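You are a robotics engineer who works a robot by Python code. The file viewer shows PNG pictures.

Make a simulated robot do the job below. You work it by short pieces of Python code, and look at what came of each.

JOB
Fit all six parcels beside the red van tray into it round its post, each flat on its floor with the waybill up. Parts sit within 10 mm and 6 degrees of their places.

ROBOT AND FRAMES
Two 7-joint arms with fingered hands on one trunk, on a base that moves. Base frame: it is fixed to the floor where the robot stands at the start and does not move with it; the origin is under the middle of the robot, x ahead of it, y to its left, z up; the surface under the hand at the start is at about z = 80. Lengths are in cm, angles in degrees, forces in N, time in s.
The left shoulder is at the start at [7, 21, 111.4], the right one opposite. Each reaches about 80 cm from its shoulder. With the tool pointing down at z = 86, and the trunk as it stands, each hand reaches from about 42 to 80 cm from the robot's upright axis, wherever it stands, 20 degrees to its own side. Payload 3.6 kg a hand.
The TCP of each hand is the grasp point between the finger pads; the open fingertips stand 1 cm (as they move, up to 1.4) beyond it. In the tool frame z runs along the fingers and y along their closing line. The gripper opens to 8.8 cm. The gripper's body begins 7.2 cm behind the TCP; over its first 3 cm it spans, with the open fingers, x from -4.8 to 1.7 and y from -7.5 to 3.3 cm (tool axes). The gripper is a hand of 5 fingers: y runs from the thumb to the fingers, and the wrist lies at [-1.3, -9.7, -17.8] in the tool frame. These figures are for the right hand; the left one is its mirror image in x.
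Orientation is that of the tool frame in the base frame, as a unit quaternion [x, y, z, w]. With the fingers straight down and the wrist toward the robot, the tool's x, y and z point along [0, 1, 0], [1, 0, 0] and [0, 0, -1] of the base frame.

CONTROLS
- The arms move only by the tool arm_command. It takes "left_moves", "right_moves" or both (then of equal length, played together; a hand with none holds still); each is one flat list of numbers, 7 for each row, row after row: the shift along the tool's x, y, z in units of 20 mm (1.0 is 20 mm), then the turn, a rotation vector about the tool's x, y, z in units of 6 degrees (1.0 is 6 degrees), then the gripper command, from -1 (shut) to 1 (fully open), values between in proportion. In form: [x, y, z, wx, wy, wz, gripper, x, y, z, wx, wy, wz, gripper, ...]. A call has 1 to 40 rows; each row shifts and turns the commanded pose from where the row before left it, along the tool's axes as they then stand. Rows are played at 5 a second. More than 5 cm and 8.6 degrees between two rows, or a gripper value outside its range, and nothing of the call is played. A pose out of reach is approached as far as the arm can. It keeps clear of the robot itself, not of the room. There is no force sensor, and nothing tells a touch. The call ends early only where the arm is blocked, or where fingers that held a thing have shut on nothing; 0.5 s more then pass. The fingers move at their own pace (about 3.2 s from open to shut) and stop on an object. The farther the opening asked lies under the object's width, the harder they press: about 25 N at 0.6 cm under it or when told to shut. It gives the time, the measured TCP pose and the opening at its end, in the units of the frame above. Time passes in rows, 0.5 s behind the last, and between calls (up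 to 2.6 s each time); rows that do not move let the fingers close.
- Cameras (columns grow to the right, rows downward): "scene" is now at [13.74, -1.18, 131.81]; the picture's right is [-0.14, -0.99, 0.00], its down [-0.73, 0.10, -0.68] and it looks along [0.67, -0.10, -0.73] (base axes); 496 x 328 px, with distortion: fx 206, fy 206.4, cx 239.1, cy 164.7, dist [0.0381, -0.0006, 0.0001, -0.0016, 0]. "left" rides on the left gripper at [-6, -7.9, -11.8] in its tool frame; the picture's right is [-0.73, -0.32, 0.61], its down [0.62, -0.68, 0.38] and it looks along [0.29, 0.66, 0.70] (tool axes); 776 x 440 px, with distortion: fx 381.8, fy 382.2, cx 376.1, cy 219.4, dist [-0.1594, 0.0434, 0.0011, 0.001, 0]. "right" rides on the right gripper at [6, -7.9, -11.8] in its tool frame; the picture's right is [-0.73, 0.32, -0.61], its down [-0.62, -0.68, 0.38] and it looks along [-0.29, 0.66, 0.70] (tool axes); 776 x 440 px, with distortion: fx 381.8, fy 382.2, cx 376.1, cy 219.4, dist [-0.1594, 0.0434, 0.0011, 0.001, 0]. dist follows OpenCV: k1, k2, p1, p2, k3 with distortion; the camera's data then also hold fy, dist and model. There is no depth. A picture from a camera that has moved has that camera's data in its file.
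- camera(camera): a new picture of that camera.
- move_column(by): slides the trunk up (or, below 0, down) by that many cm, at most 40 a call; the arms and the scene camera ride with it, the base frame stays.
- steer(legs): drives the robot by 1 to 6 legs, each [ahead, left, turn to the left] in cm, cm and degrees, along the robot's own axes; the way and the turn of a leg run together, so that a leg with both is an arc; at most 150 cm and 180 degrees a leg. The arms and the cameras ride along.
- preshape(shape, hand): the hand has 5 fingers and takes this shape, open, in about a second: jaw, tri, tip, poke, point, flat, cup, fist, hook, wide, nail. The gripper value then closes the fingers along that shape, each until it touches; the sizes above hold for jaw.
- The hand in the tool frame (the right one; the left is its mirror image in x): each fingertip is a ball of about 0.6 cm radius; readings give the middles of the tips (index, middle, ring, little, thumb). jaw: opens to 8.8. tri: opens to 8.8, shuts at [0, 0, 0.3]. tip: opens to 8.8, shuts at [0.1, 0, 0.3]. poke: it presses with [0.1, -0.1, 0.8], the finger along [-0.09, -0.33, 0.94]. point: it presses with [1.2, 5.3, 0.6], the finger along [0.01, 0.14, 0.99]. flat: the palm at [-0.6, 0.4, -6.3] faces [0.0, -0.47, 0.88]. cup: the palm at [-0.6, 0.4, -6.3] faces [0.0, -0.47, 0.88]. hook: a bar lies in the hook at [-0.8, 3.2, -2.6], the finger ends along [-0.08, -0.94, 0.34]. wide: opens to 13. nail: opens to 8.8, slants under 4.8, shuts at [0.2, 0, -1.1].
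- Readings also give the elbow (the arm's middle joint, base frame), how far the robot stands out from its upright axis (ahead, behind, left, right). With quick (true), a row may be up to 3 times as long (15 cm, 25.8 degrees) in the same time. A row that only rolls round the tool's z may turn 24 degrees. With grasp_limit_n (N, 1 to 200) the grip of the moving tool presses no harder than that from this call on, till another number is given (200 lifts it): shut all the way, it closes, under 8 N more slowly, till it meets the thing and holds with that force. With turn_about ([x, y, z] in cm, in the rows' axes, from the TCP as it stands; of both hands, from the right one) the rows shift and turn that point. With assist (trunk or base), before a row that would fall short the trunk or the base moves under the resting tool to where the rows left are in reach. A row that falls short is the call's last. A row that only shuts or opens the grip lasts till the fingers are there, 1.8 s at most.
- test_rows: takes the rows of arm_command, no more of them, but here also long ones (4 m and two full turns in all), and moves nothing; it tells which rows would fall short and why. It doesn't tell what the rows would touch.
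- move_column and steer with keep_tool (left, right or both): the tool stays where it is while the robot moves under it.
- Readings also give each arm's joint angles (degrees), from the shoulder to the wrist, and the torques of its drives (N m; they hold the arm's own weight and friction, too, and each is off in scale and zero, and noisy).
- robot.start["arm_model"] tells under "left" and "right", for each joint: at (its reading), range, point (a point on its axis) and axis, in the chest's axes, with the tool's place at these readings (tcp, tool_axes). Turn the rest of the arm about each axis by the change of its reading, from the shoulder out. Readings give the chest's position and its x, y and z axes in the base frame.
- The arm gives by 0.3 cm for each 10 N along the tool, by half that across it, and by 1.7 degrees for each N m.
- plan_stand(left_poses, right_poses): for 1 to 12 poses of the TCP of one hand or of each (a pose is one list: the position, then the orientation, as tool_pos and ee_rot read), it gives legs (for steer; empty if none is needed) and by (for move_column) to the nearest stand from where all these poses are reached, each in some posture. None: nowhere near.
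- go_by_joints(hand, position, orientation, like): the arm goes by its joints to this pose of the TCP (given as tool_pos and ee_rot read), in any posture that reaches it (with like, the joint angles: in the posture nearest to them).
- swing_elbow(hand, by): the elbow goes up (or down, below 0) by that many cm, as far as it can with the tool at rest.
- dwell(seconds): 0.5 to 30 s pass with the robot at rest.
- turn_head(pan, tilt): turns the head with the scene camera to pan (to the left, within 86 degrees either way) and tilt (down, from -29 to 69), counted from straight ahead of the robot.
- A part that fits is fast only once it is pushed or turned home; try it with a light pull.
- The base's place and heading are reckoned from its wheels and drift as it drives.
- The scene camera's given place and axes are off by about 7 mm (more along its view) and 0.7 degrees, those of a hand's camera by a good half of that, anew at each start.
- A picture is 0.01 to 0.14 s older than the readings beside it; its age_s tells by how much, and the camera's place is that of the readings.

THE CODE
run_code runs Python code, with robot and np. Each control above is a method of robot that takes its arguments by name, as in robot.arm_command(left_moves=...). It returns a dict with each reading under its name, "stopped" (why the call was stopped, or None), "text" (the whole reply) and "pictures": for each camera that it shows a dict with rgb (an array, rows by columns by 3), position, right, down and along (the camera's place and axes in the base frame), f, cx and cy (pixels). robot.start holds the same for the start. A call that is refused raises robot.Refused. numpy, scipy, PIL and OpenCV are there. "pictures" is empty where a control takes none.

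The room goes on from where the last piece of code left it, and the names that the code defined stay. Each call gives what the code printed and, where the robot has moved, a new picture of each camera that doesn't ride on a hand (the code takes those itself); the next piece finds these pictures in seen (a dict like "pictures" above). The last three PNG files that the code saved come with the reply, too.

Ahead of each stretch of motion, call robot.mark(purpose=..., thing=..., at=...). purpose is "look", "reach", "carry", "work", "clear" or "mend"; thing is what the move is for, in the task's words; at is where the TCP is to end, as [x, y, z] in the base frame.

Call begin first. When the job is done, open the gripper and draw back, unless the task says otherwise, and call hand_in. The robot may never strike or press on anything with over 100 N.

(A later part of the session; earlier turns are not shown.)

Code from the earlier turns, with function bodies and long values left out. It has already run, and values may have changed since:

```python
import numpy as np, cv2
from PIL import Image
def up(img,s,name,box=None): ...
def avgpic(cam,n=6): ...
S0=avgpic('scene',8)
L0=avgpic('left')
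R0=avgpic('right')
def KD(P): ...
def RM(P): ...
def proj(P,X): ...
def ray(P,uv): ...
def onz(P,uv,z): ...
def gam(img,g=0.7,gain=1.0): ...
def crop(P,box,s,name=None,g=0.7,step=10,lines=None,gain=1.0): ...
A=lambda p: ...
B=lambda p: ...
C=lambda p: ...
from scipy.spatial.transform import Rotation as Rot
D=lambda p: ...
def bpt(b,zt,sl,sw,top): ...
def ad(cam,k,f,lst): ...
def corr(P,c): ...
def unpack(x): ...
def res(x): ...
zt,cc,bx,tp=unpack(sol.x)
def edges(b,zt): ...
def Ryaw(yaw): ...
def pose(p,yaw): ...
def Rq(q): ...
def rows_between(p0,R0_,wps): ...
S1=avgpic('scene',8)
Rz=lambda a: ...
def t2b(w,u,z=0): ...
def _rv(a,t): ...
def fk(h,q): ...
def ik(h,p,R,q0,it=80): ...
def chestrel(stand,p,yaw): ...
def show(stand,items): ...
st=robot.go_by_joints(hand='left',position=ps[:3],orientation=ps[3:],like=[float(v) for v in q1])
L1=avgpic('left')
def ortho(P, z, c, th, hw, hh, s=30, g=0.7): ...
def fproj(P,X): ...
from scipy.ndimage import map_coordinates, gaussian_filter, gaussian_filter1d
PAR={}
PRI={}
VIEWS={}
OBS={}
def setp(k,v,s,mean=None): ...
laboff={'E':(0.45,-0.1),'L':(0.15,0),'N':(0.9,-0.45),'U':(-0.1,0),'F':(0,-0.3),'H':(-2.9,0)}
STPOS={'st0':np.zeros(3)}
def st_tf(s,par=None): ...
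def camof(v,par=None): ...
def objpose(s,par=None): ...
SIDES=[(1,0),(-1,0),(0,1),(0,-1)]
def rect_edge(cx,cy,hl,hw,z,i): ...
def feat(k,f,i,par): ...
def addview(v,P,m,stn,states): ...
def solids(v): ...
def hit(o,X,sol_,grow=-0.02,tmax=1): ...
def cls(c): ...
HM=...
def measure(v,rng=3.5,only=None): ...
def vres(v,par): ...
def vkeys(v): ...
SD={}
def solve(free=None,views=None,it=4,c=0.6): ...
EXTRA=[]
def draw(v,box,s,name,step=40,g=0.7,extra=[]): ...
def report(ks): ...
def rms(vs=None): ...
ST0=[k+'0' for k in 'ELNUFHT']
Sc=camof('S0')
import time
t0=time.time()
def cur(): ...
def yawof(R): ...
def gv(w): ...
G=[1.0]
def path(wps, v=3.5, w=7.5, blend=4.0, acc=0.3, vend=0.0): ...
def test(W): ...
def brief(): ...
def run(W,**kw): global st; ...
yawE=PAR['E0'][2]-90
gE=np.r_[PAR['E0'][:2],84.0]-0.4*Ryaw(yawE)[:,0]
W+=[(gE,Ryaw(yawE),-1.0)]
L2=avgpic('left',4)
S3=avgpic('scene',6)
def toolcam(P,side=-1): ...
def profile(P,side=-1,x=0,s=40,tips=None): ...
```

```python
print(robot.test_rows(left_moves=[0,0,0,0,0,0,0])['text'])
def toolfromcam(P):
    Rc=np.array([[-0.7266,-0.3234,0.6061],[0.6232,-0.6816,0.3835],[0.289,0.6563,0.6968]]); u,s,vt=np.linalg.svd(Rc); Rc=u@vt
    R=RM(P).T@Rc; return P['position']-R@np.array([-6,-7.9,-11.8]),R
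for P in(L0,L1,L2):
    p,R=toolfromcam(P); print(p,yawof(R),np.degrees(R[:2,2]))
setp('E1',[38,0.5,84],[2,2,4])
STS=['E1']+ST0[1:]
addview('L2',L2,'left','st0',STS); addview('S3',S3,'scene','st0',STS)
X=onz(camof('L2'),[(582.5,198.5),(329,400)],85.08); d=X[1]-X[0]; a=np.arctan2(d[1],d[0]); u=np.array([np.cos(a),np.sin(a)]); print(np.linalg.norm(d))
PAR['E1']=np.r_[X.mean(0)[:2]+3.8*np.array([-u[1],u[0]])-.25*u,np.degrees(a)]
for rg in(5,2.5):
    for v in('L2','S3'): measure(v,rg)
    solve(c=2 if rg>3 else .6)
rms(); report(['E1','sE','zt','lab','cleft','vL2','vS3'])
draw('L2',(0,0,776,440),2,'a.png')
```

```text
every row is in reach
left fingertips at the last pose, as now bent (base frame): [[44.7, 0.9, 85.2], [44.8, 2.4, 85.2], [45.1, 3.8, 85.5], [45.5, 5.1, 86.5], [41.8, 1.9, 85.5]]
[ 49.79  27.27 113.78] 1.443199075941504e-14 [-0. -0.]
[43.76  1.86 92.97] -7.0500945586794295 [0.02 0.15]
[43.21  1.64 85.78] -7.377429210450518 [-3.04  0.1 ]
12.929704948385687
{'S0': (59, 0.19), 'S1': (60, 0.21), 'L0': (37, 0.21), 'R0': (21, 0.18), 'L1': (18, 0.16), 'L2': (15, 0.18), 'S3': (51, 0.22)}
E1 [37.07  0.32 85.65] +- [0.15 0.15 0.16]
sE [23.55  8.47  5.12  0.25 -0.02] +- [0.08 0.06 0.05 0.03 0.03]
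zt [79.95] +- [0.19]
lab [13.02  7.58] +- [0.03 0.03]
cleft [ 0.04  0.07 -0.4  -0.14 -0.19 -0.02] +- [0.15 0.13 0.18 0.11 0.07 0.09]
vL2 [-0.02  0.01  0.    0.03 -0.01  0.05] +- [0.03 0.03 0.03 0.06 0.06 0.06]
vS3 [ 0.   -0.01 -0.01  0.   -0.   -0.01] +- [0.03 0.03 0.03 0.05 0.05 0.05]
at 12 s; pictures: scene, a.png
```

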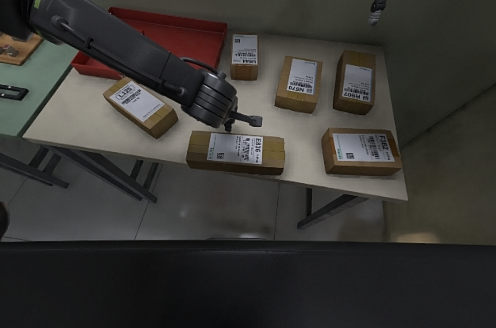

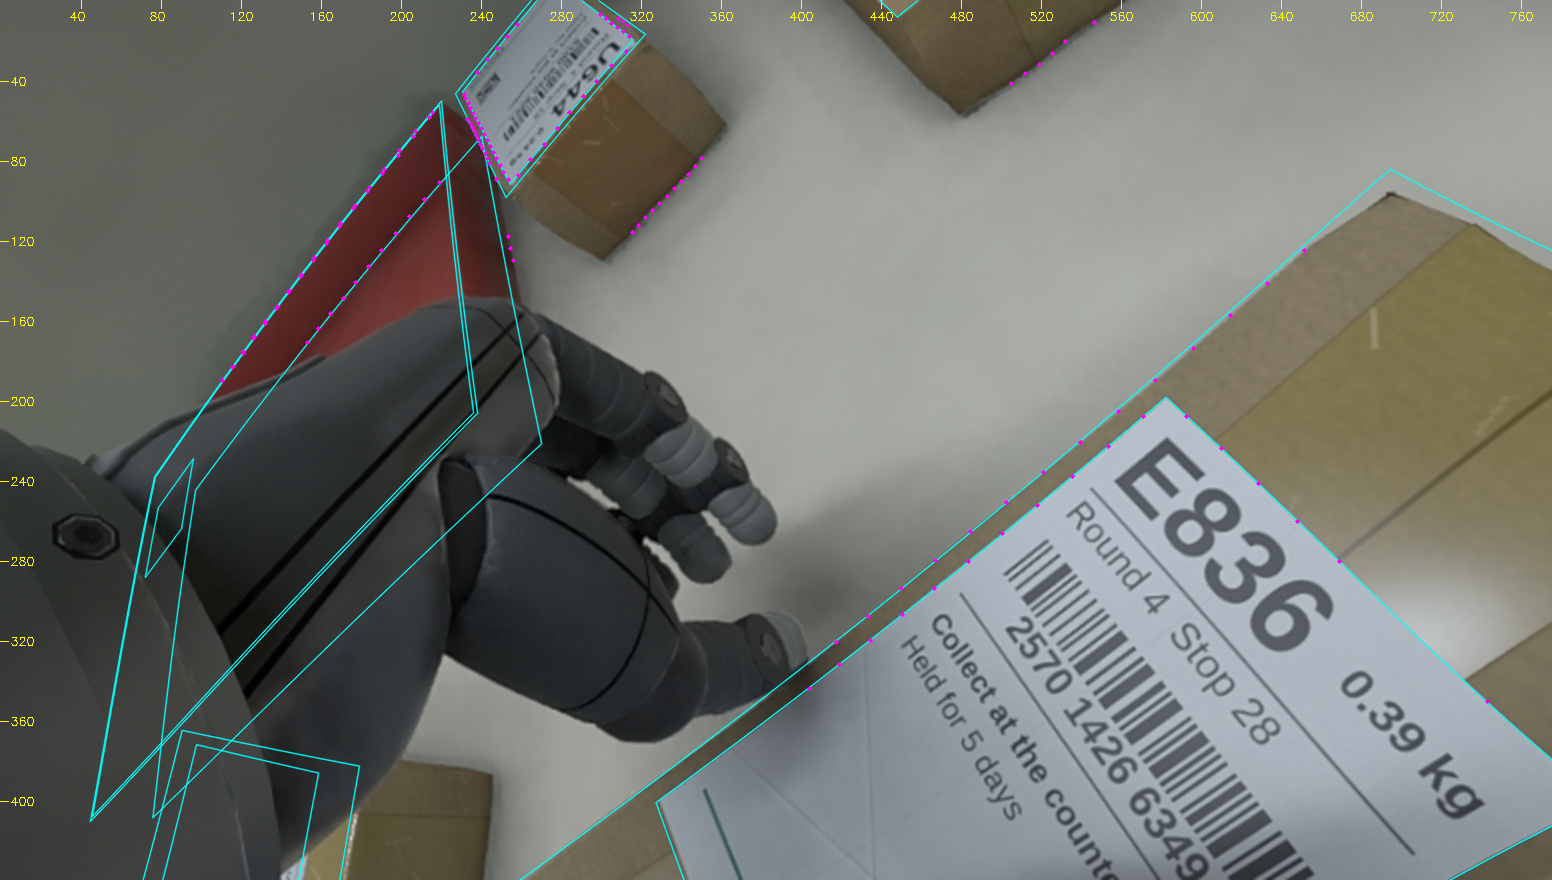

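```python
def cur():
    P=robot.camera(camera='left')['pictures']['left']; return toolfromcam(P)
p,R=cur(); G[0]=gv(1.9)
yawE=PAR['E1'][2]-90
gE=np.r_[PAR['E1'][:2],84.0]-0.4*Ryaw(yawE)[:,0]
W=path([(p+[.5,0,2.2],R,gv(1.9)),(gE+[0,0,5],yawE,gv(8.5))],v=1.6,blend=1)
W.append(W[-1])
print(ik('left',*chestrel((0,0,9.3,0),gE,yawE),st['left_joint angles']))
test(W+[(gE-[0,0,1],Ryaw(yawE),0)])
robot.mark(purpose='mend',thing='parcel E836',at=[float(x) for x in gE])
if test(W):
    run(W); print(st['left_fingertips'])
    L3=avgpic('left',3); print(robot.test_rows(left_moves=[0,0,0,0,0,0,0])['text'],cur()[0])
    L3=avgpic('left',3)
    addview('L3',L3,'left','st0',STS); draw('L3',(0,0,776,440),2,'a.png')
```

```text
(array([ 113.53,    4.9 , -129.89,  132.1 ,   48.74,  -69.55,  135.98]), np.float64(5.465718662902164e-14), np.float64(11.449506233493025), array([35.65, 21.41, 10.68]))
11 rows: every row is in reach
10 rows: every row is in reach
t 14.3 stop None pos [37.1  -0.07 88.81] yaw -4.28 tilt [-0.06 -0.01] w 8.68 q [116.8, 11.1, -121.6, 135.4, 56.2, -73.0, 128.6] chest [0.23, -0.11, 111.58]
[[-0.43, 4.71, 0.39], [0.83, 4.79, 0.27], [2.34, 4.9, 0.03], [3.7, 4.78, -1.64], [0.0, -4.94, 0.23]]
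every row is in reach
left fingertips at the last pose, as now bent (base frame): [[41.7, -0.8, 88.5], [41.9, 0.6, 88.5], [42.1, 1.9, 88.8], [42.0, 3.3, 90.4], [32.2, 0.4, 88.6]] [37.1  -0.07 88.81]
at 14 s; pictures: scene, a.png
```

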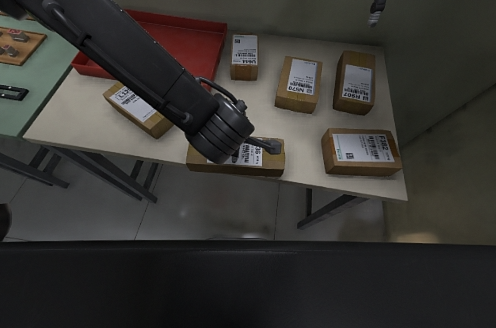

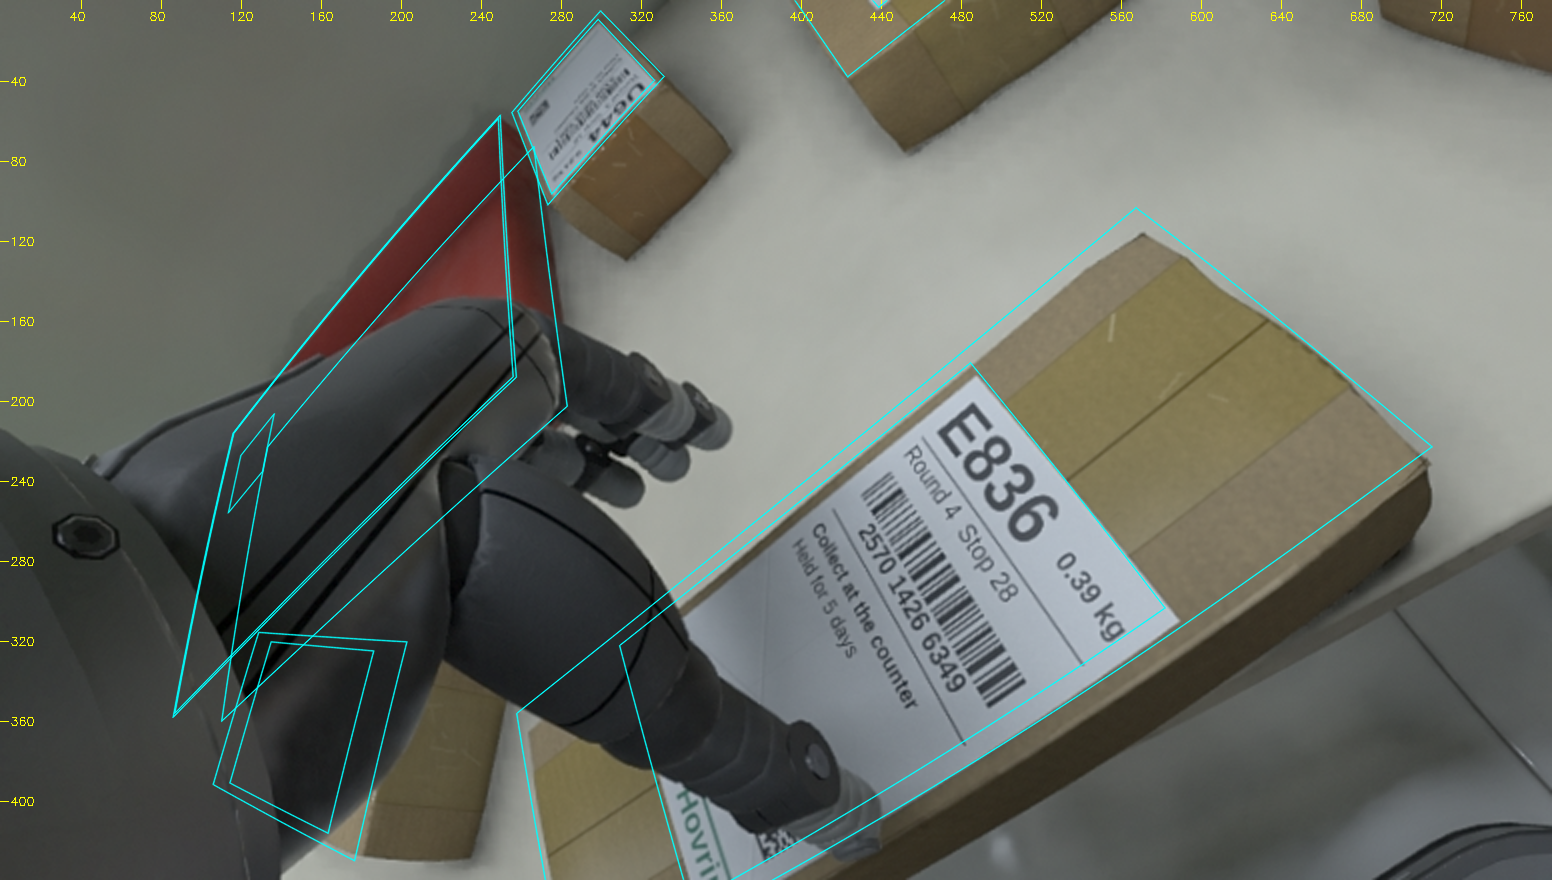

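```python
def fitnew(vs,states,rgs=(10,4,2.5)):
    for rg in rgs:
        for v in vs: measure(v,rg if VIEWS[v]['m']!='scene' else min(rg,3.5),only=['lab'] if rg>6 else None)
        if rg>3: solve(free=states,views=vs,c=8 if rg>6 else 2)
    solve(it=3); rms(vs); report(states)
setp('E2',PAR['E1']+[-.3,0,0],[2,2,4]); STS=['E2']+ST0[1:]; VIEWS['L3']['states']=STS
fitnew(['L3'],['E2']); report(['zt','cleft','sE'])
yawE=PAR['E2'][2]-90
gE=np.r_[PAR['E2'][:2],83.8]-0.4*Ryaw(yawE)[:,0]
p,R=cur()
W=[(np.r_[p[:2]+(gE-p)[:2]*f,z],Ryaw(yawE),gv(w)) for f,z,w in[(.3,88.6,9.6),(.6,88.2,10.6),(.9,87.6,10.6),(1,86.7,10.6),(1,85.7,10.6),(1,84.8,10.6),(1,84.15,10.6),(1,83.8,10.6)]]
robot.mark(purpose='mend',thing='parcel E836',at=[float(x) for x in gE])
if test(W):
    run(W); print(st['left_fingertips'])
    L4=avgpic('left',3); addview('L4',L4,'left','st0',STS); draw('L4',(0,0,776,440),2,'a.png')
    print(robot.test_rows(left_moves=[0,0,0,0,0,0,0])['text'],cur()[0])
```

```text
{'L3': (16, 0.15)}
E2 [36.63  0.33 86.75] +- [0.15 0.15 0.16]
zt [79.95] +- [0.18]
cleft [ 0.04  0.05 -0.4  -0.17 -0.19 -0.04] +- [0.15 0.13 0.17 0.11 0.07 0.09]
sE [23.55  8.47  5.1   0.24 -0.03] +- [0.07 0.05 0.05 0.03 0.02]
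8 rows: every row is in reach
t 16.2 stop None pos [36.47 -0.01 83.86] yaw -3.27 tilt [-0.16  0.1 ] w 10.63 q [109.3, 7.1, -127.0, 133.1, 47.9, -75.0, 134.7] chest [0.24, -0.12, 111.59]
[[-0.52, 5.92, -0.3], [1.03, 5.94, -0.25], [2.3, 5.93, -0.49], [3.65, 5.51, -2.15], [-0.08, -5.87, -0.45]]
every row is in reach
left fingertips at the last pose, as now bent (base frame): [[42.4, -0.8, 84.1], [42.5, 0.7, 84.0], [42.6, 2.0, 84.3], [42.2, 3.3, 85.9], [30.7, 0.3, 84.2]] [36.47 -0.01 83.86]
at 16 s; pictures: scene, a.png
```

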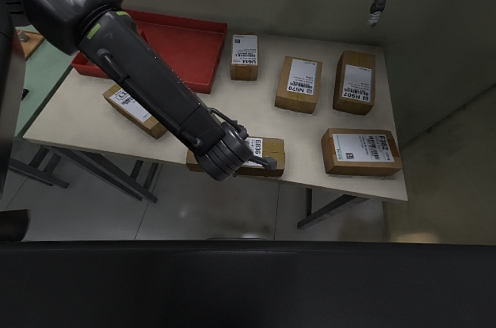

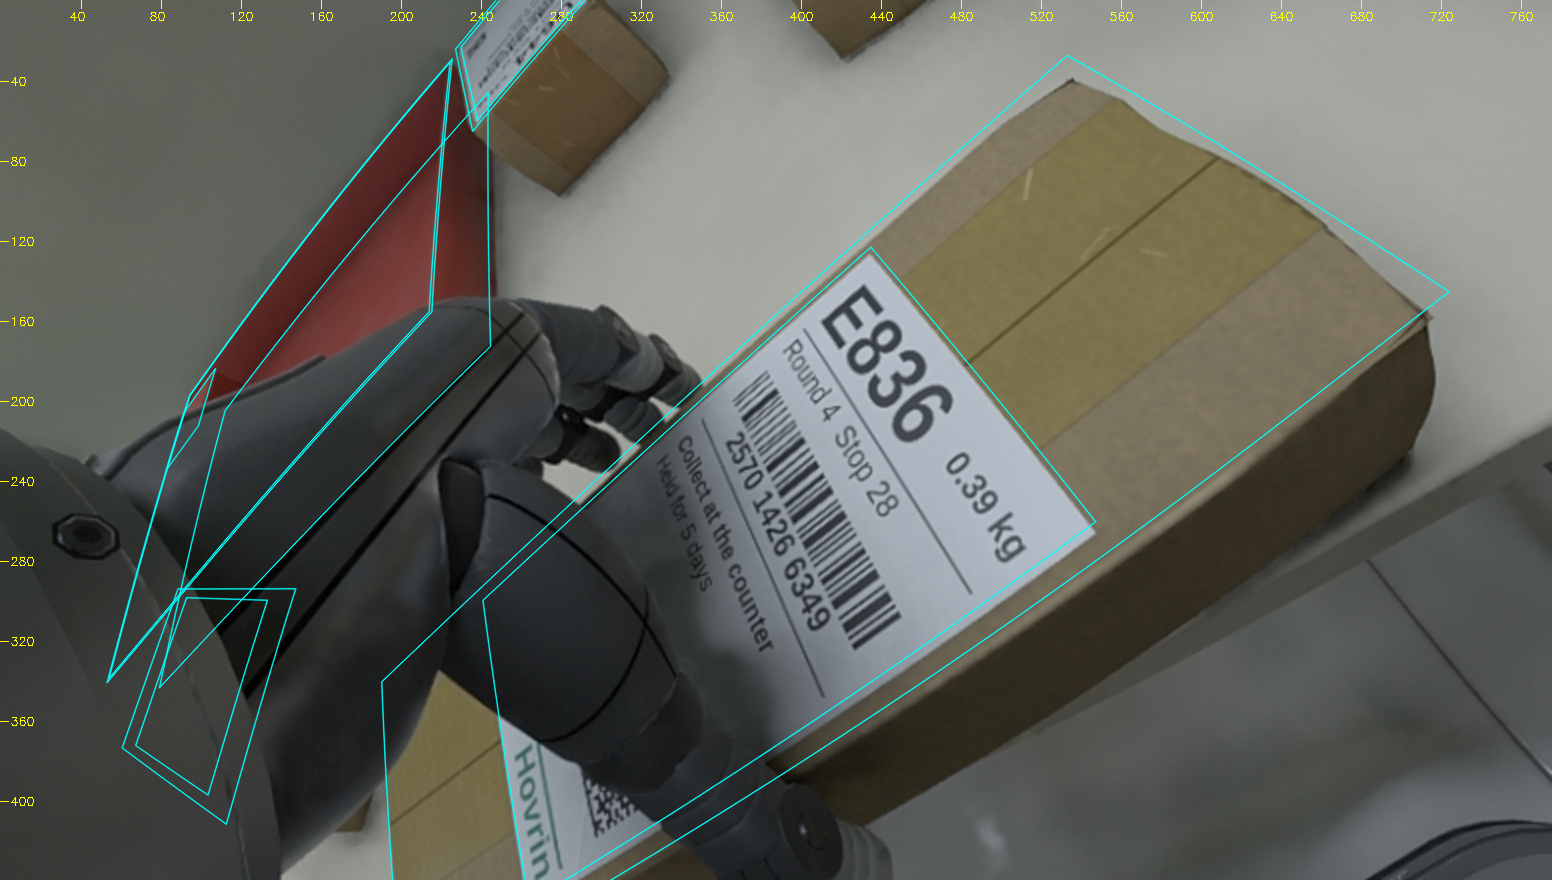

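```python
def grip(w,n=1,**kw):
    global st
    st=robot.arm_command(left_moves=[0,0,0,0,0,0,gv(w)]*n,**kw); G[0]=gv(w); brief(); print(st['left_fingertips'],st['left_tool_pos'],st['left_joint torques'])
print(st['left_joint torques'])
grip(7.7,grasp_limit_n=7)
robot.camera(camera='left')
L5=avgpic('left',3); addview('L5',L5,'left','st0',STS); draw('L5',(0,0,776,440),2,'a.png')
crop(L5,(300,320,520,440),6,'b.png',g=.5,step=20)
print(robot.test_rows(left_moves=[0,0,0,0,0,0,0])['text'],cur()[0])
```

```text
[9.86, 0.25, 3.42, -0.24, -0.31, -0.31, 0.1]
t 17.7 stop None pos [36.46 -0.09 84.02] yaw -3.57 tilt [-0.46  0.08] w 10.82 q [109.6, 7.4, -126.8, 133.1, 48.3, -74.5, 134.1] chest [0.24, -0.11, 111.56]
[[-0.55, 5.01, 0.27], [0.86, 4.62, 0.31], [2.29, 4.7, 0.0], [3.58, 4.41, -1.44], [0.05, -5.83, -0.37]] [36.46, 0.03, 84.04] [9.46, 0.84, 2.64, -0.44, -0.13, -0.04, 0.17]
every row is in reach
left fingertips at the last pose, as now bent (base frame): [[41.5, -0.8, 83.6], [41.2, 0.6, 83.5], [41.4, 2.0, 83.8], [41.1, 3.4, 85.2], [30.8, 0.3, 84.2]] [36.46 -0.09 84.02]
at 18 s; pictures: scene, a.png, b.png
```

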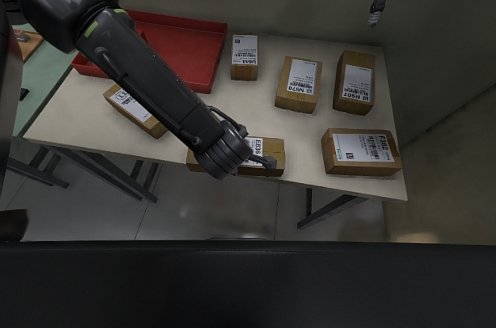

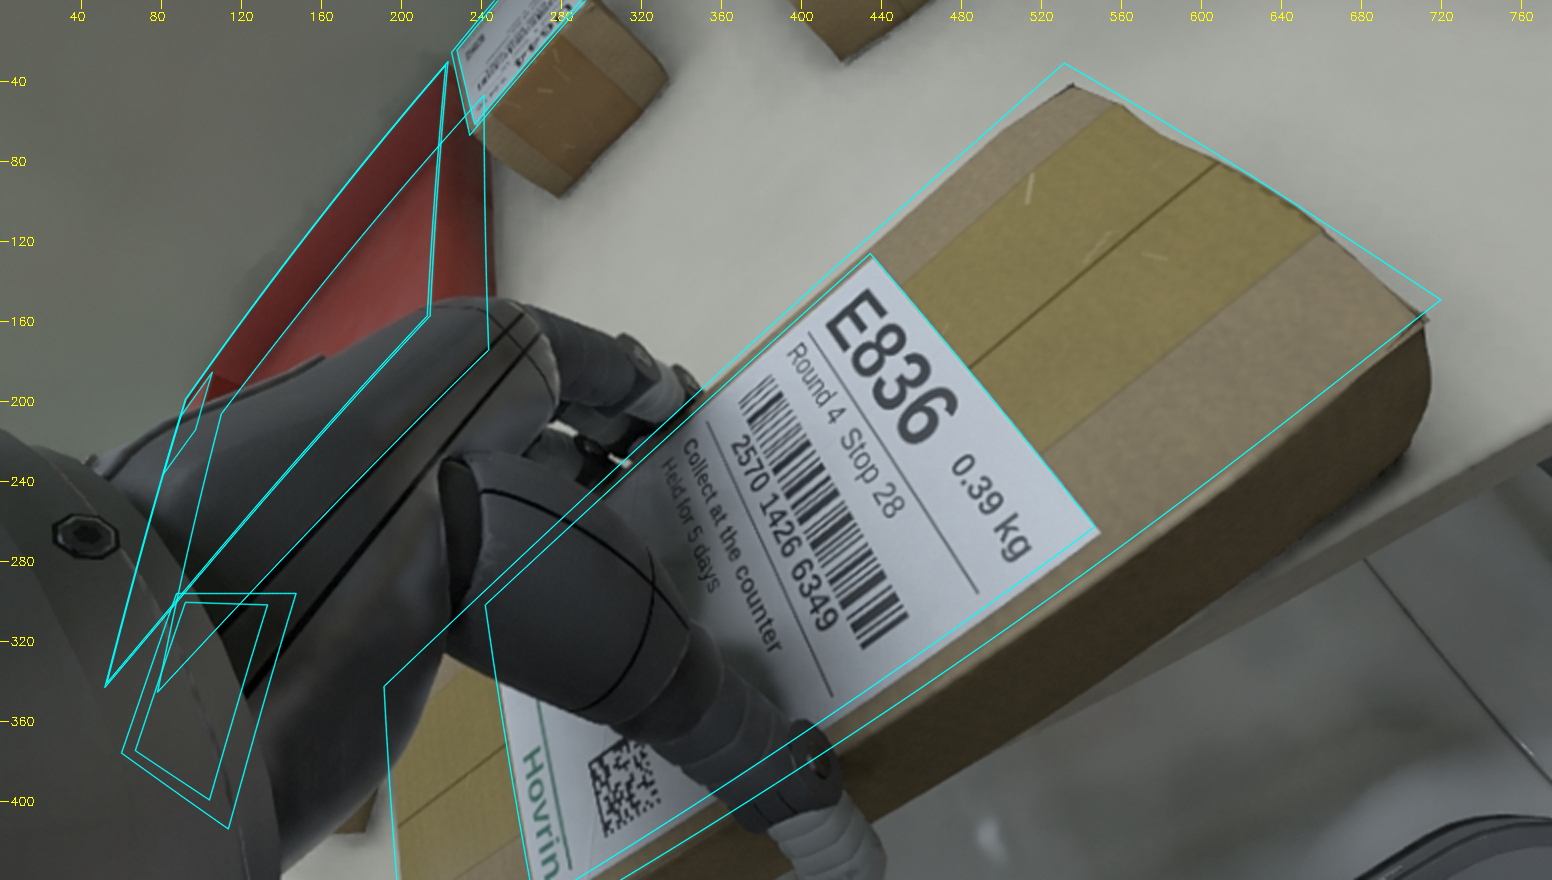

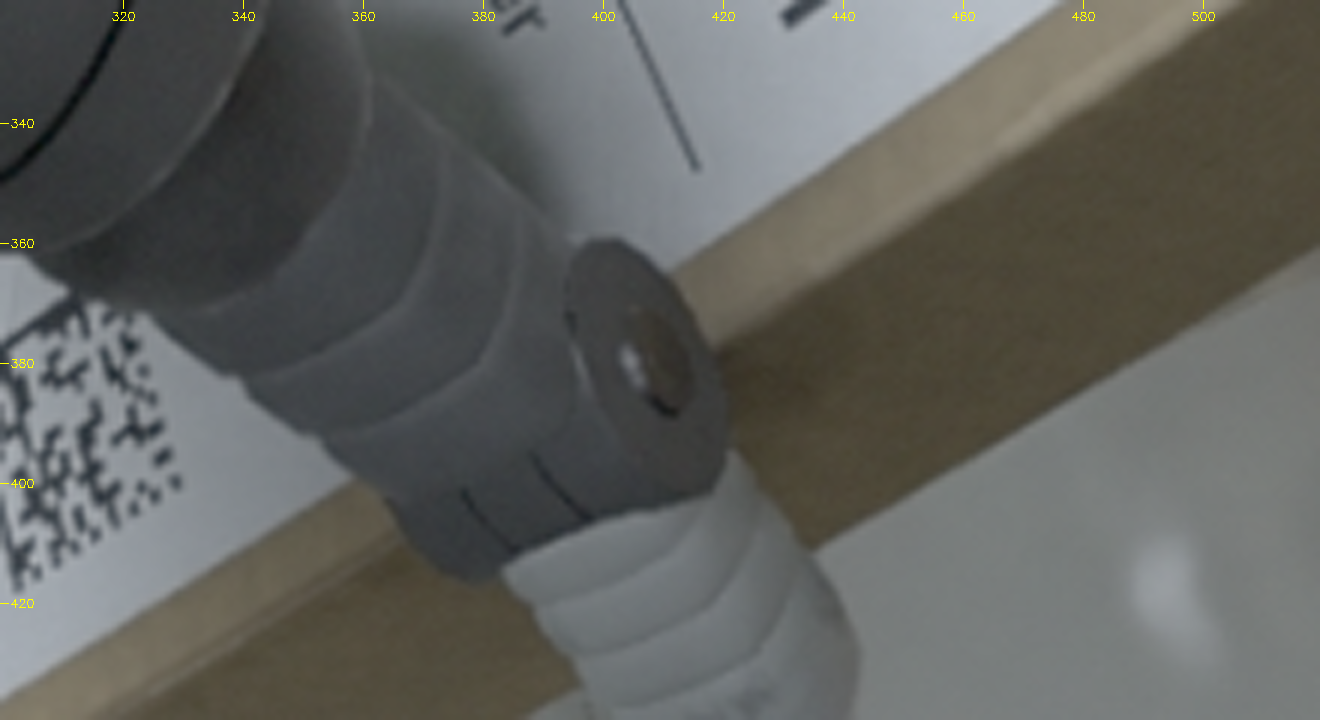

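```python
tipsL={'L0':[[0.03,-5.02,0.08],[-0.5,4.9,0.24]],'L1':[[-0.05,-7.14,-1.31],[-0.54,7.03,-1.12]],'L2':[[.2,-1.4,.35],[-.5,1.6,.5]],'L3':[[0,-4.94,0.23],[-0.43,4.71,0.39]],'L4':[[-0.08,-5.87,-0.45],[-0.52,5.92,-0.3]],'L5':[[0.05,-5.83,-0.37],[-0.55,5.01,0.27]]}
ims=[]
for k in('L0','L1','L2','L3','L4','L5'):
    P=VIEWS[k]['P']; box=(200,130,470,440); im=crop(P,box,2,None,g=.5,step=40)
    for t in fproj(toolcam(P),np.array(tipsL[k])): cv2.circle(im,tuple(int(x) for x in (t-box[:2])*2),4,(0,255,255),-1)
    cv2.putText(im,k,(450,50),0,1,(255,255,0),2); ims.append(im)
Image.fromarray(np.vstack([np.hstack(ims[:3]),np.hstack(ims[3:])])).save('a.png')
ims=[]
for k in('L0','L1','L2','L3','L4','L5'):
    P=VIEWS[k]['P']; box=(260,125,400,285); im=crop(P,box,4,None,g=.5,step=20)
    for t in fproj(toolcam(P),np.array(tipsL[k])): cv2.circle(im,tuple(int(x) for x in (t-box[:2])*4),4,(0,255,255),-1)
    cv2.putText(im,k,(450,60),0,1,(255,255,0),2); ims.append(im)
Image.fromarray(np.vstack([np.hstack(ims[:3]),np.hstack(ims[3:])])).save('b.png')
```

```text
at 18 s; pictures: a.png, b.png
```

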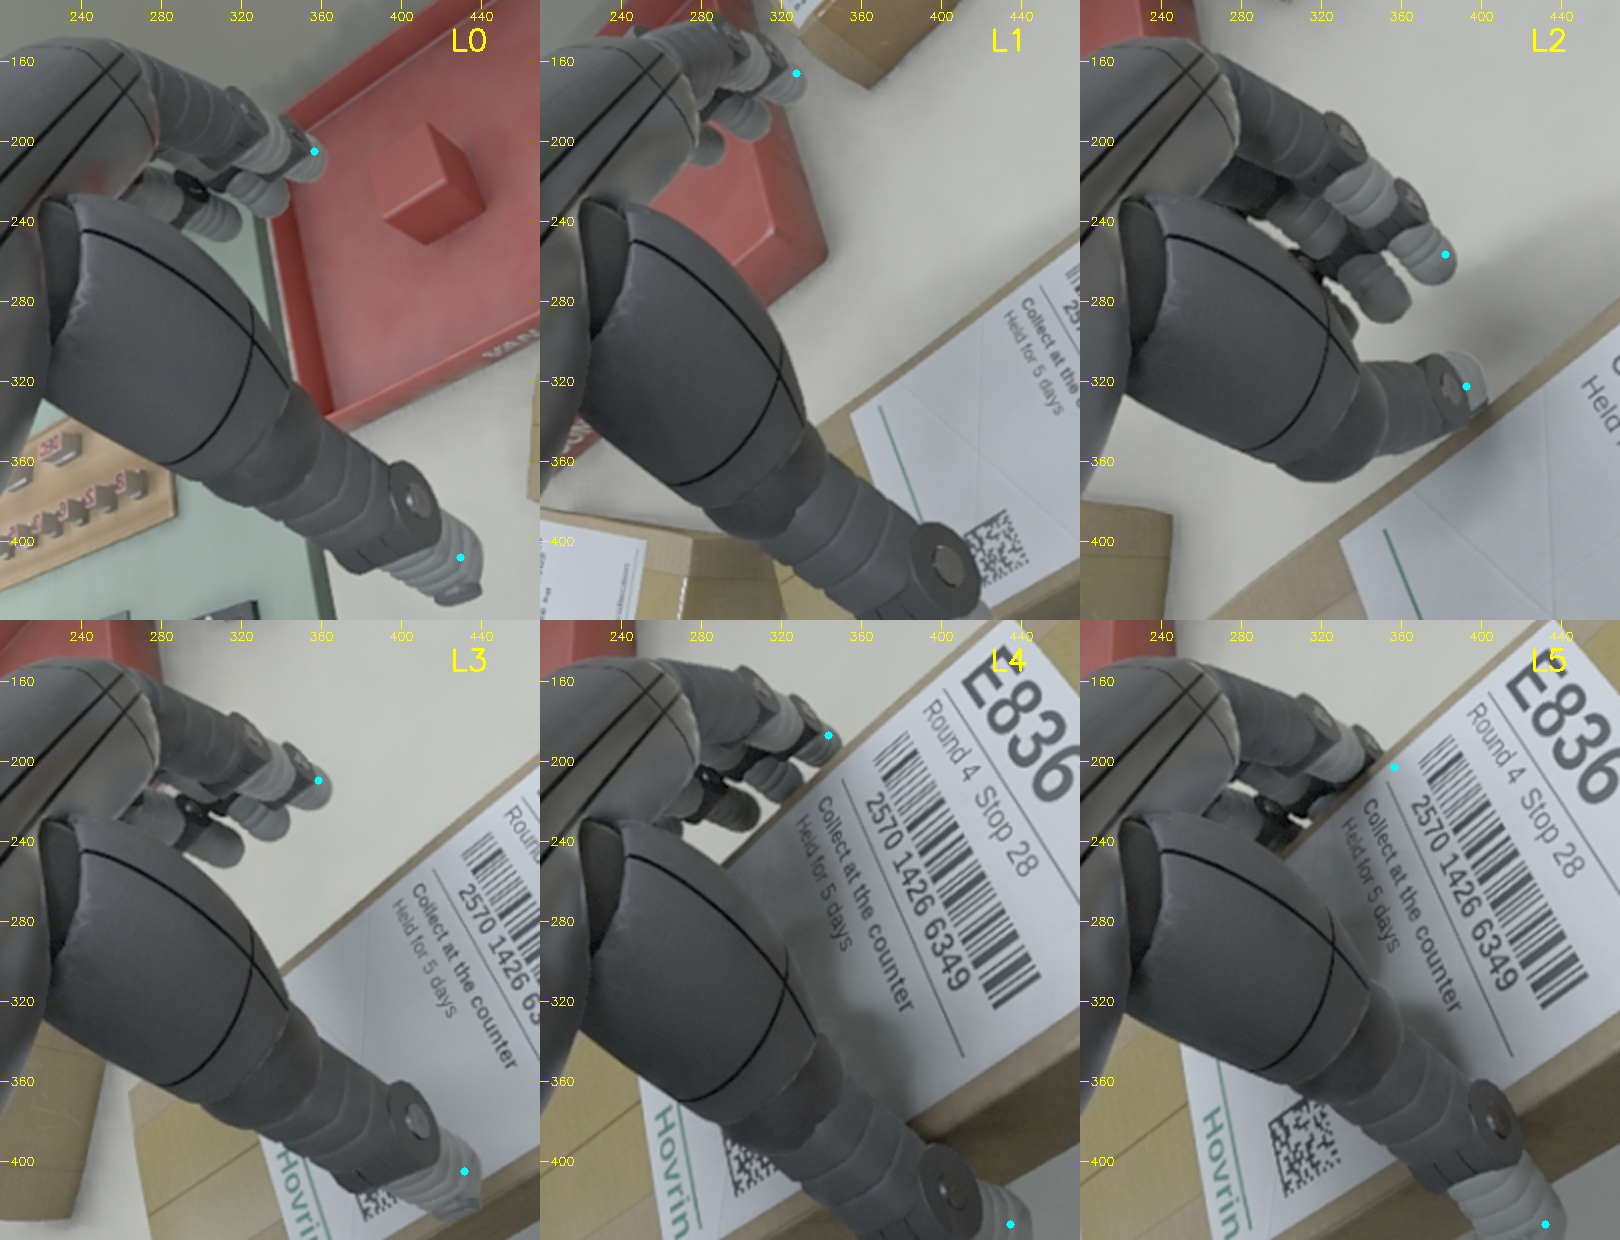

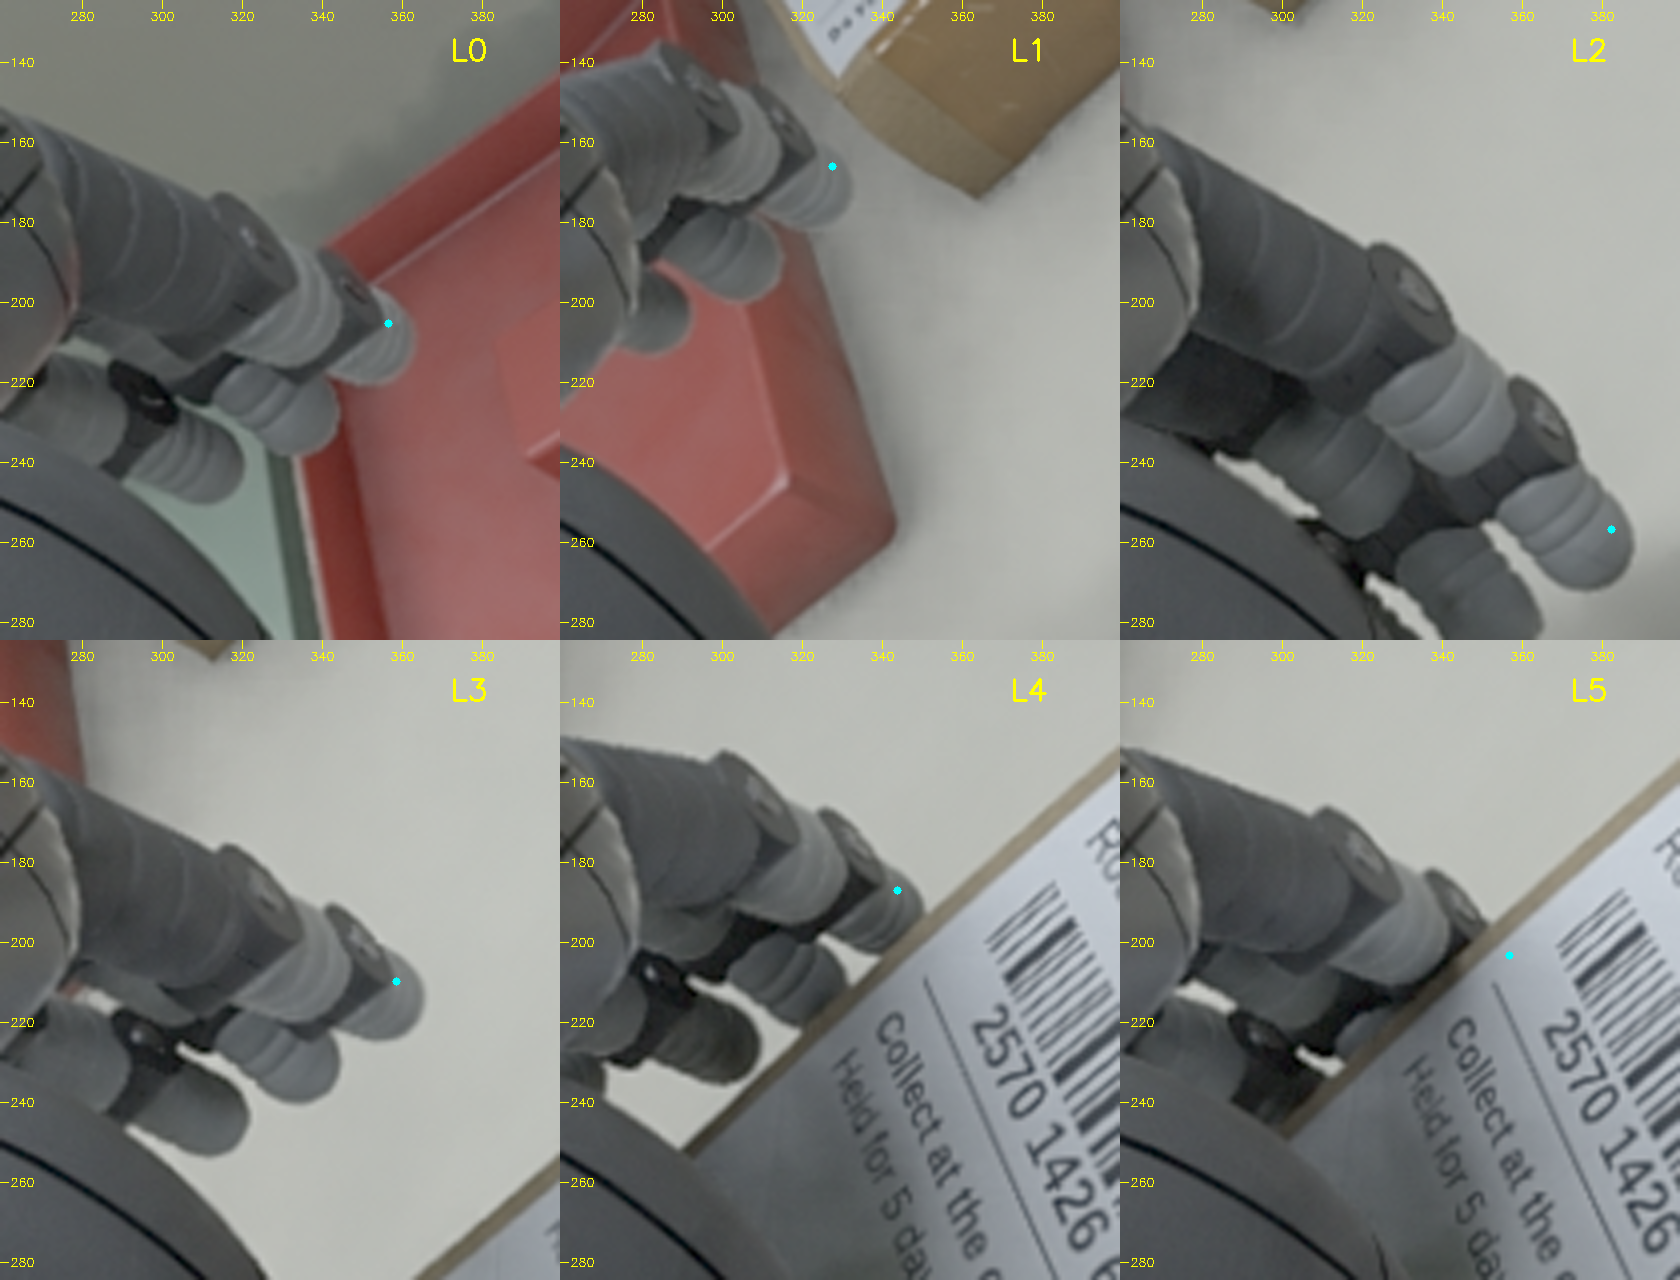

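```python
RC=np.array([[-0.7266,-0.3234,0.6061],[0.6232,-0.6816,0.3835],[0.289,0.6563,0.6968]]); u_,s_,vt_=np.linalg.svd(RC); RC=u_@vt_
def tcam(par=None):
    par=par or PAR; c=par['cleft']; Q=dict(L0); Q['position']=np.array([-6,-7.9,-11.8])+c[:3]@RC
    Q['right'],Q['down'],Q['along']=cv2.Rodrigues(np.radians(c[3:]))[0]@RC; return Q
tipX=np.array([[0,-5.02,.08],[0,-4.9,.17],[-.5,4.9,.22],[-.5,4.73,.33],[-.52,7.05,-1.12],[-.52,5.9,-.3]])
tipU=np.array([(423.5,414),(423.5,411),(352,209.5),(354.5,213.5),(322.5,170.5),(339.5,192)])
EXTRA[:]=[(lambda par:((fproj(tcam(par),tipX)-tipU)/2.0).ravel(),['cleft'])]
for v in VIEWS: PRI['v'+v]=(np.zeros(6),np.array([.06,.06,.06,.09,.09,.09]))
def addview(v,P,m,stn,states):
    VIEWS[v]=dict(P=P,m=m,st=stn,states=list(states),R=RM(P)); setp('v'+v,np.zeros(6),[.06,.06,.06,.09,.09,.09]); OBS[v]=[]
HM['left']=np.array([(0,205),(50,215),(160,170),(225,138),(295,128),(335,155),(372,205),(365,228),(330,255),(350,310),(385,340),(422,355),(452,410),(460,440),(0,440)],np.float32)
for rg in(8,3):
    measure('L4',rg,only=['lab'] if rg>6 else None); solve(c=8 if rg>6 else .6,it=3)
setp('E3',PAR['E2'],[2,2,4]); VIEWS['L5']['states']=['E3']+ST0[1:]
fitnew(['L5'],['E3']); rms(); report(['E2','zt','lab','cleft','sE','vL3','vL4','vL5']); print(EXTRA[0][0](PAR))
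Q=tcam(); print(Q['position'])
def onx(uv,x): d=ray(Q,[uv])[0]; return Q['position']+d*(x-Q['position'][0])/d[0]
for k,uv in{'L0':(407,380),'L1':(404,412),'L2':(385,322),'L3':(408,379),'L4':(404,414),'L5':(409,380)}.items():
    for x in(-.65,-.85):
        j=onx(uv,x); d=np.array(tipsL[k][0])-j; print('thumb',k,j,'len %.2f slant %.0f'%(np.hypot(*d[1:]),np.degrees(np.arctan2(-d[1],d[2]))))
for k,uv,uv2 in[('L0',(348,197),(323,184)),('L1',(316,156),(296,143)),('L2',(366,229),(332,197)),('L4',(333,177),(310,163)),('L5',(346,191),(319,179))]:
    j=onx(uv,-1.1); j2=onx(uv2,-1.17); d=np.array(tipsL[k][1])-j; print('index',k,j,j2,'len %.2f slant %.0f'%(np.hypot(*d[1:]),np.degrees(np.arctan2(d[1],d[2]))))
```

```text
{'L5': (13, 0.11)}
E3 [36.56  0.06 86.85] +- [0.08 0.07 0.18]
{'S0': (59, 0.2), 'S1': (60, 0.21), 'L0': (37, 0.2), 'R0': (21, 0.18), 'L1': (18, 0.15), 'L2': (15, 0.16), 'S3': (51, 0.22), 'L3': (16, 0.13), 'L4': (14, 0.11), 'L5': (13, 0.11)}
E2 [36.63  0.08 86.68] +- [0.07 0.06 0.14]
zt [79.83] +- [0.11]
lab [13.04  7.59] +- [0.03 0.02]
cleft [ 0.26 -0.14 -0.35 -0.19 -0.24 -0.08] +- [0.04 0.05 0.1  0.1  0.07 0.09]
sE [23.55  8.46  5.11  0.23 -0.04] +- [0.07 0.05 0.04 0.03 0.02]
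vL3 [-0.01  0.02 -0.08 -0.05  0.    0.01] +- [0.04 0.04 0.04 0.06 0.05 0.06]
vL4 [ 0.02 -0.09  0.03 -0.04 -0.06 -0.03] +- [0.04 0.04 0.04 0.06 0.05 0.06]
vL5 [-0.01 -0.01 -0.   -0.01 -0.    0.03] +- [0.05 0.05 0.05 0.07 0.05 0.07]
[ 0.29  0.06  0.28 -0.11 -0.11  0.01 -0.14 -0.38  0.2  -0.    0.07 -0.09]
[ -6.38  -8.12 -11.94]
thumb L0 [-0.65 -4.21 -1.32] len 1.62 slant 30
thumb L0 [-0.85 -4.35 -1.7 ] len 1.90 slant 21
thumb L1 [-0.65 -5.28 -2.21] len 2.06 slant 64
thumb L1 [-0.85 -5.38 -2.55] len 2.15 slant 55
thumb L2 [-0.65 -2.01 -1.22] len 1.68 slant -21
thumb L2 [-0.85 -2.23 -1.59] len 2.11 slant -23
thumb L3 [-0.65 -4.17 -1.24] len 1.66 slant 28
thumb L3 [-0.85 -4.31 -1.61] len 1.95 slant 19
thumb L4 [-0.65 -5.34 -2.25] len 1.87 slant 16
thumb L4 [-0.85 -5.44 -2.58] len 2.18 slant 11
thumb L5 [-0.65 -4.2  -1.2 ] len 1.83 slant 63
thumb L5 [-0.85 -4.34 -1.58] len 1.92 slant 51
index L0 [-1.1   4.54 -0.86] [-1.17  4.07 -2.74] len 1.16 slant 18
index L1 [-1.1   6.62 -2.31] [-1.17  6.32 -3.73] len 1.26 slant 19
index L2 [-1.1   2.62 -0.48] [-1.17  3.43 -2.42] len 1.42 slant -46
index L4 [-1.1   5.58 -1.5 ] [-1.17  5.25 -3.17] len 1.25 slant 16
index L5 [-1.1   5.02 -0.81] [-1.17  4.29 -2.91] len 1.08 slant -0
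at 18 s; pictures: none, as the robot has not moved
```

```python
def thumbinfo(P,name='b.png'):
    box=(250,130,490,440); im=crop(P,box,3,None,g=.5,step=20)
    for t in fproj(tcam(),np.array(st['left_fingertips'])): cv2.circle(im,tuple(int(x) for x in (t-box[:2])*3),4,(0,255,255),-1)
    Image.fromarray(im).save(name)
grip(7.7,n=3,grasp_limit_n=3.5)
robot.camera(camera='left')
L6=avgpic('left',2); thumbinfo(L6)
print(robot.test_rows(left_moves=[0,0,0,0,0,0,0])['text'],cur()[0])
```

```text
t 18.5 stop None pos [36.46 -0.09 84.04] yaw -3.59 tilt [-0.41  0.07] w 10.81 q [109.6, 7.4, -126.8, 133.1, 48.3, -74.5, 134.1] chest [0.23, -0.12, 111.56]
[[-0.47, 5.2, 0.08], [0.85, 4.74, 0.28], [2.29, 4.7, 0.0], [3.58, 4.41, -1.44], [0.05, -5.83, -0.37]] [36.46, 0.02, 84.06] [8.76, -0.08, 2.36, -0.75, -0.13, -0.11, 0.21]
every row is in reach
left fingertips at the last pose, as now bent (base frame): [[41.7, -0.8, 83.7], [41.3, 0.6, 83.5], [41.4, 2.0, 83.8], [41.1, 3.4, 85.2], [30.8, 0.3, 84.2]] [36.46 -0.09 84.04]
at 19 s; pictures: scene, b.png
```

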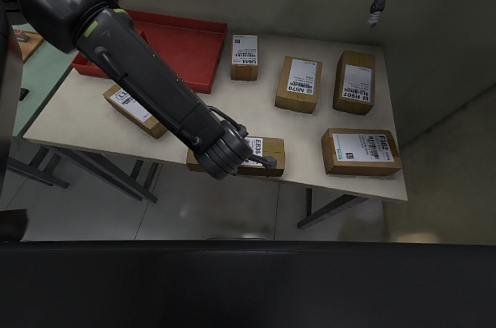

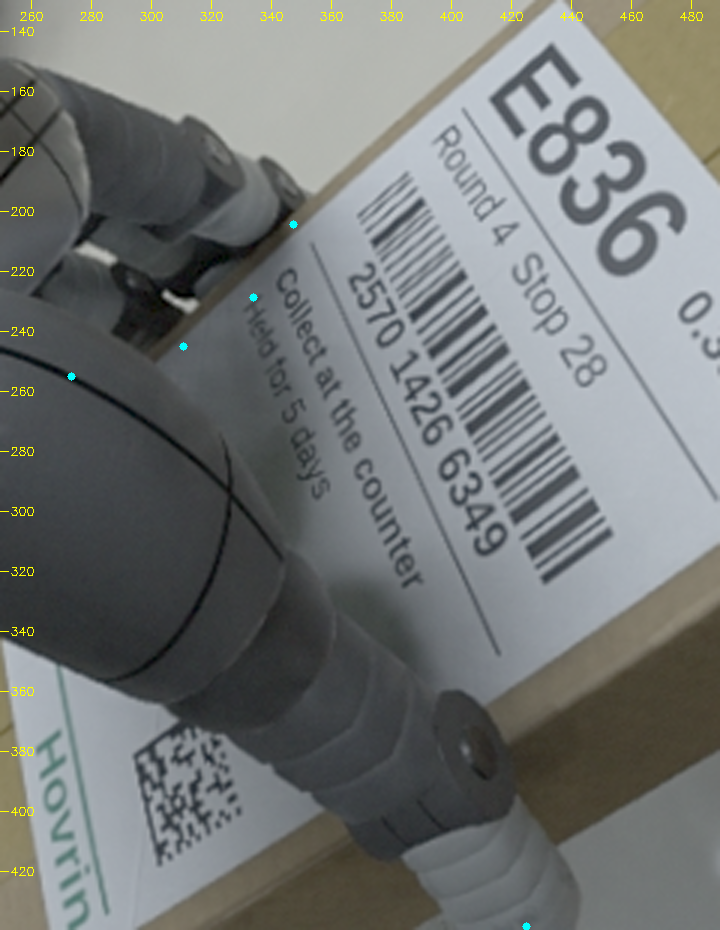

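```python
p,R=cur(); R=Ryaw(PAR['E3'][2]-90)
robot.mark(purpose='mend',thing='parcel E836',at=[float(x) for x in p+[0,0,2.4]])
W=[(p,R,gv(11.0)),(p,R,gv(11.8)),(p+[0,0,.3],R,gv(11.8)),(p+[0,0,1.2],R,gv(11.8)),(p+[0,0,2.0],R,gv(11.8)),(p+[0,0,2.4],R,gv(11.8))]
run(W,grasp_limit_n=200)
TP={}
def snap(w):
    robot.camera(camera='left'); P=avgpic('left',2); TP[w]=(P,st['left_fingertips'],st['left_width']); print(w,st['left_width'],st['left_fingertips'])
snap(11.8)
for w in(10.6,9.6,8.6,7.0):
    st=robot.arm_command(left_moves=[0,0,0,0,0,0,gv(w)]); G[0]=gv(w); snap(w)
ims=[]
for k,(P,tips,_) in TP.items():
    box=(220,130,490,440); im=crop(P,box,2,None,g=.5,step=20)
    for t in fproj(tcam(),np.array(tips)): cv2.circle(im,tuple(int(x) for x in (t-box[:2])*2),4,(0,255,255),-1)
    cv2.putText(im,str(k),(450,50),0,1,(255,255,0),2); ims.append(im)
ims.append(ims[0]*0)
Image.fromarray(np.vstack([np.hstack(ims[:3]),np.hstack(ims[3:])])).save('a.png')
```

```text
t 21.5 stop None pos [36.54 -0.07 86.17] yaw -2.96 tilt [0.69 0.13] w 11.7 q [112.1, 8.4, -124.1, 134.8, 51.4, -76.1, 133.5] chest [0.37, -0.06, 111.43]
11.8 11.7 [[-0.47, 6.49, -0.67], [0.95, 6.55, -0.64], [2.29, 6.56, -0.88], [3.69, 6.09, -2.61], [0.01, -6.61, -0.84]]
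10.6 10.57 [[-0.51, 5.84, -0.28], [1.04, 5.9, -0.15], [2.23, 6.04, -0.46], [3.66, 5.72, -2.29], [0.03, -5.91, -0.5]]
9.6 9.41 [[-0.45, 5.47, 0.04], [0.98, 5.51, 0.11], [2.24, 5.48, -0.2], [3.58, 5.25, -1.93], [0.02, -5.52, -0.11]]
8.6 8.89 [[-0.56, 4.75, 0.15], [0.89, 4.88, 0.41], [2.27, 5.0, 0.01], [3.47, 4.83, -1.58], [0.04, -4.99, 0.28]]
7.0 6.97 [[-0.45, 3.91, 0.36], [0.82, 4.12, 0.29], [2.32, 4.07, 0.02], [3.61, 4.21, -1.33], [0.1, -3.89, 0.29]]
at 26 s; pictures: scene, a.png
```

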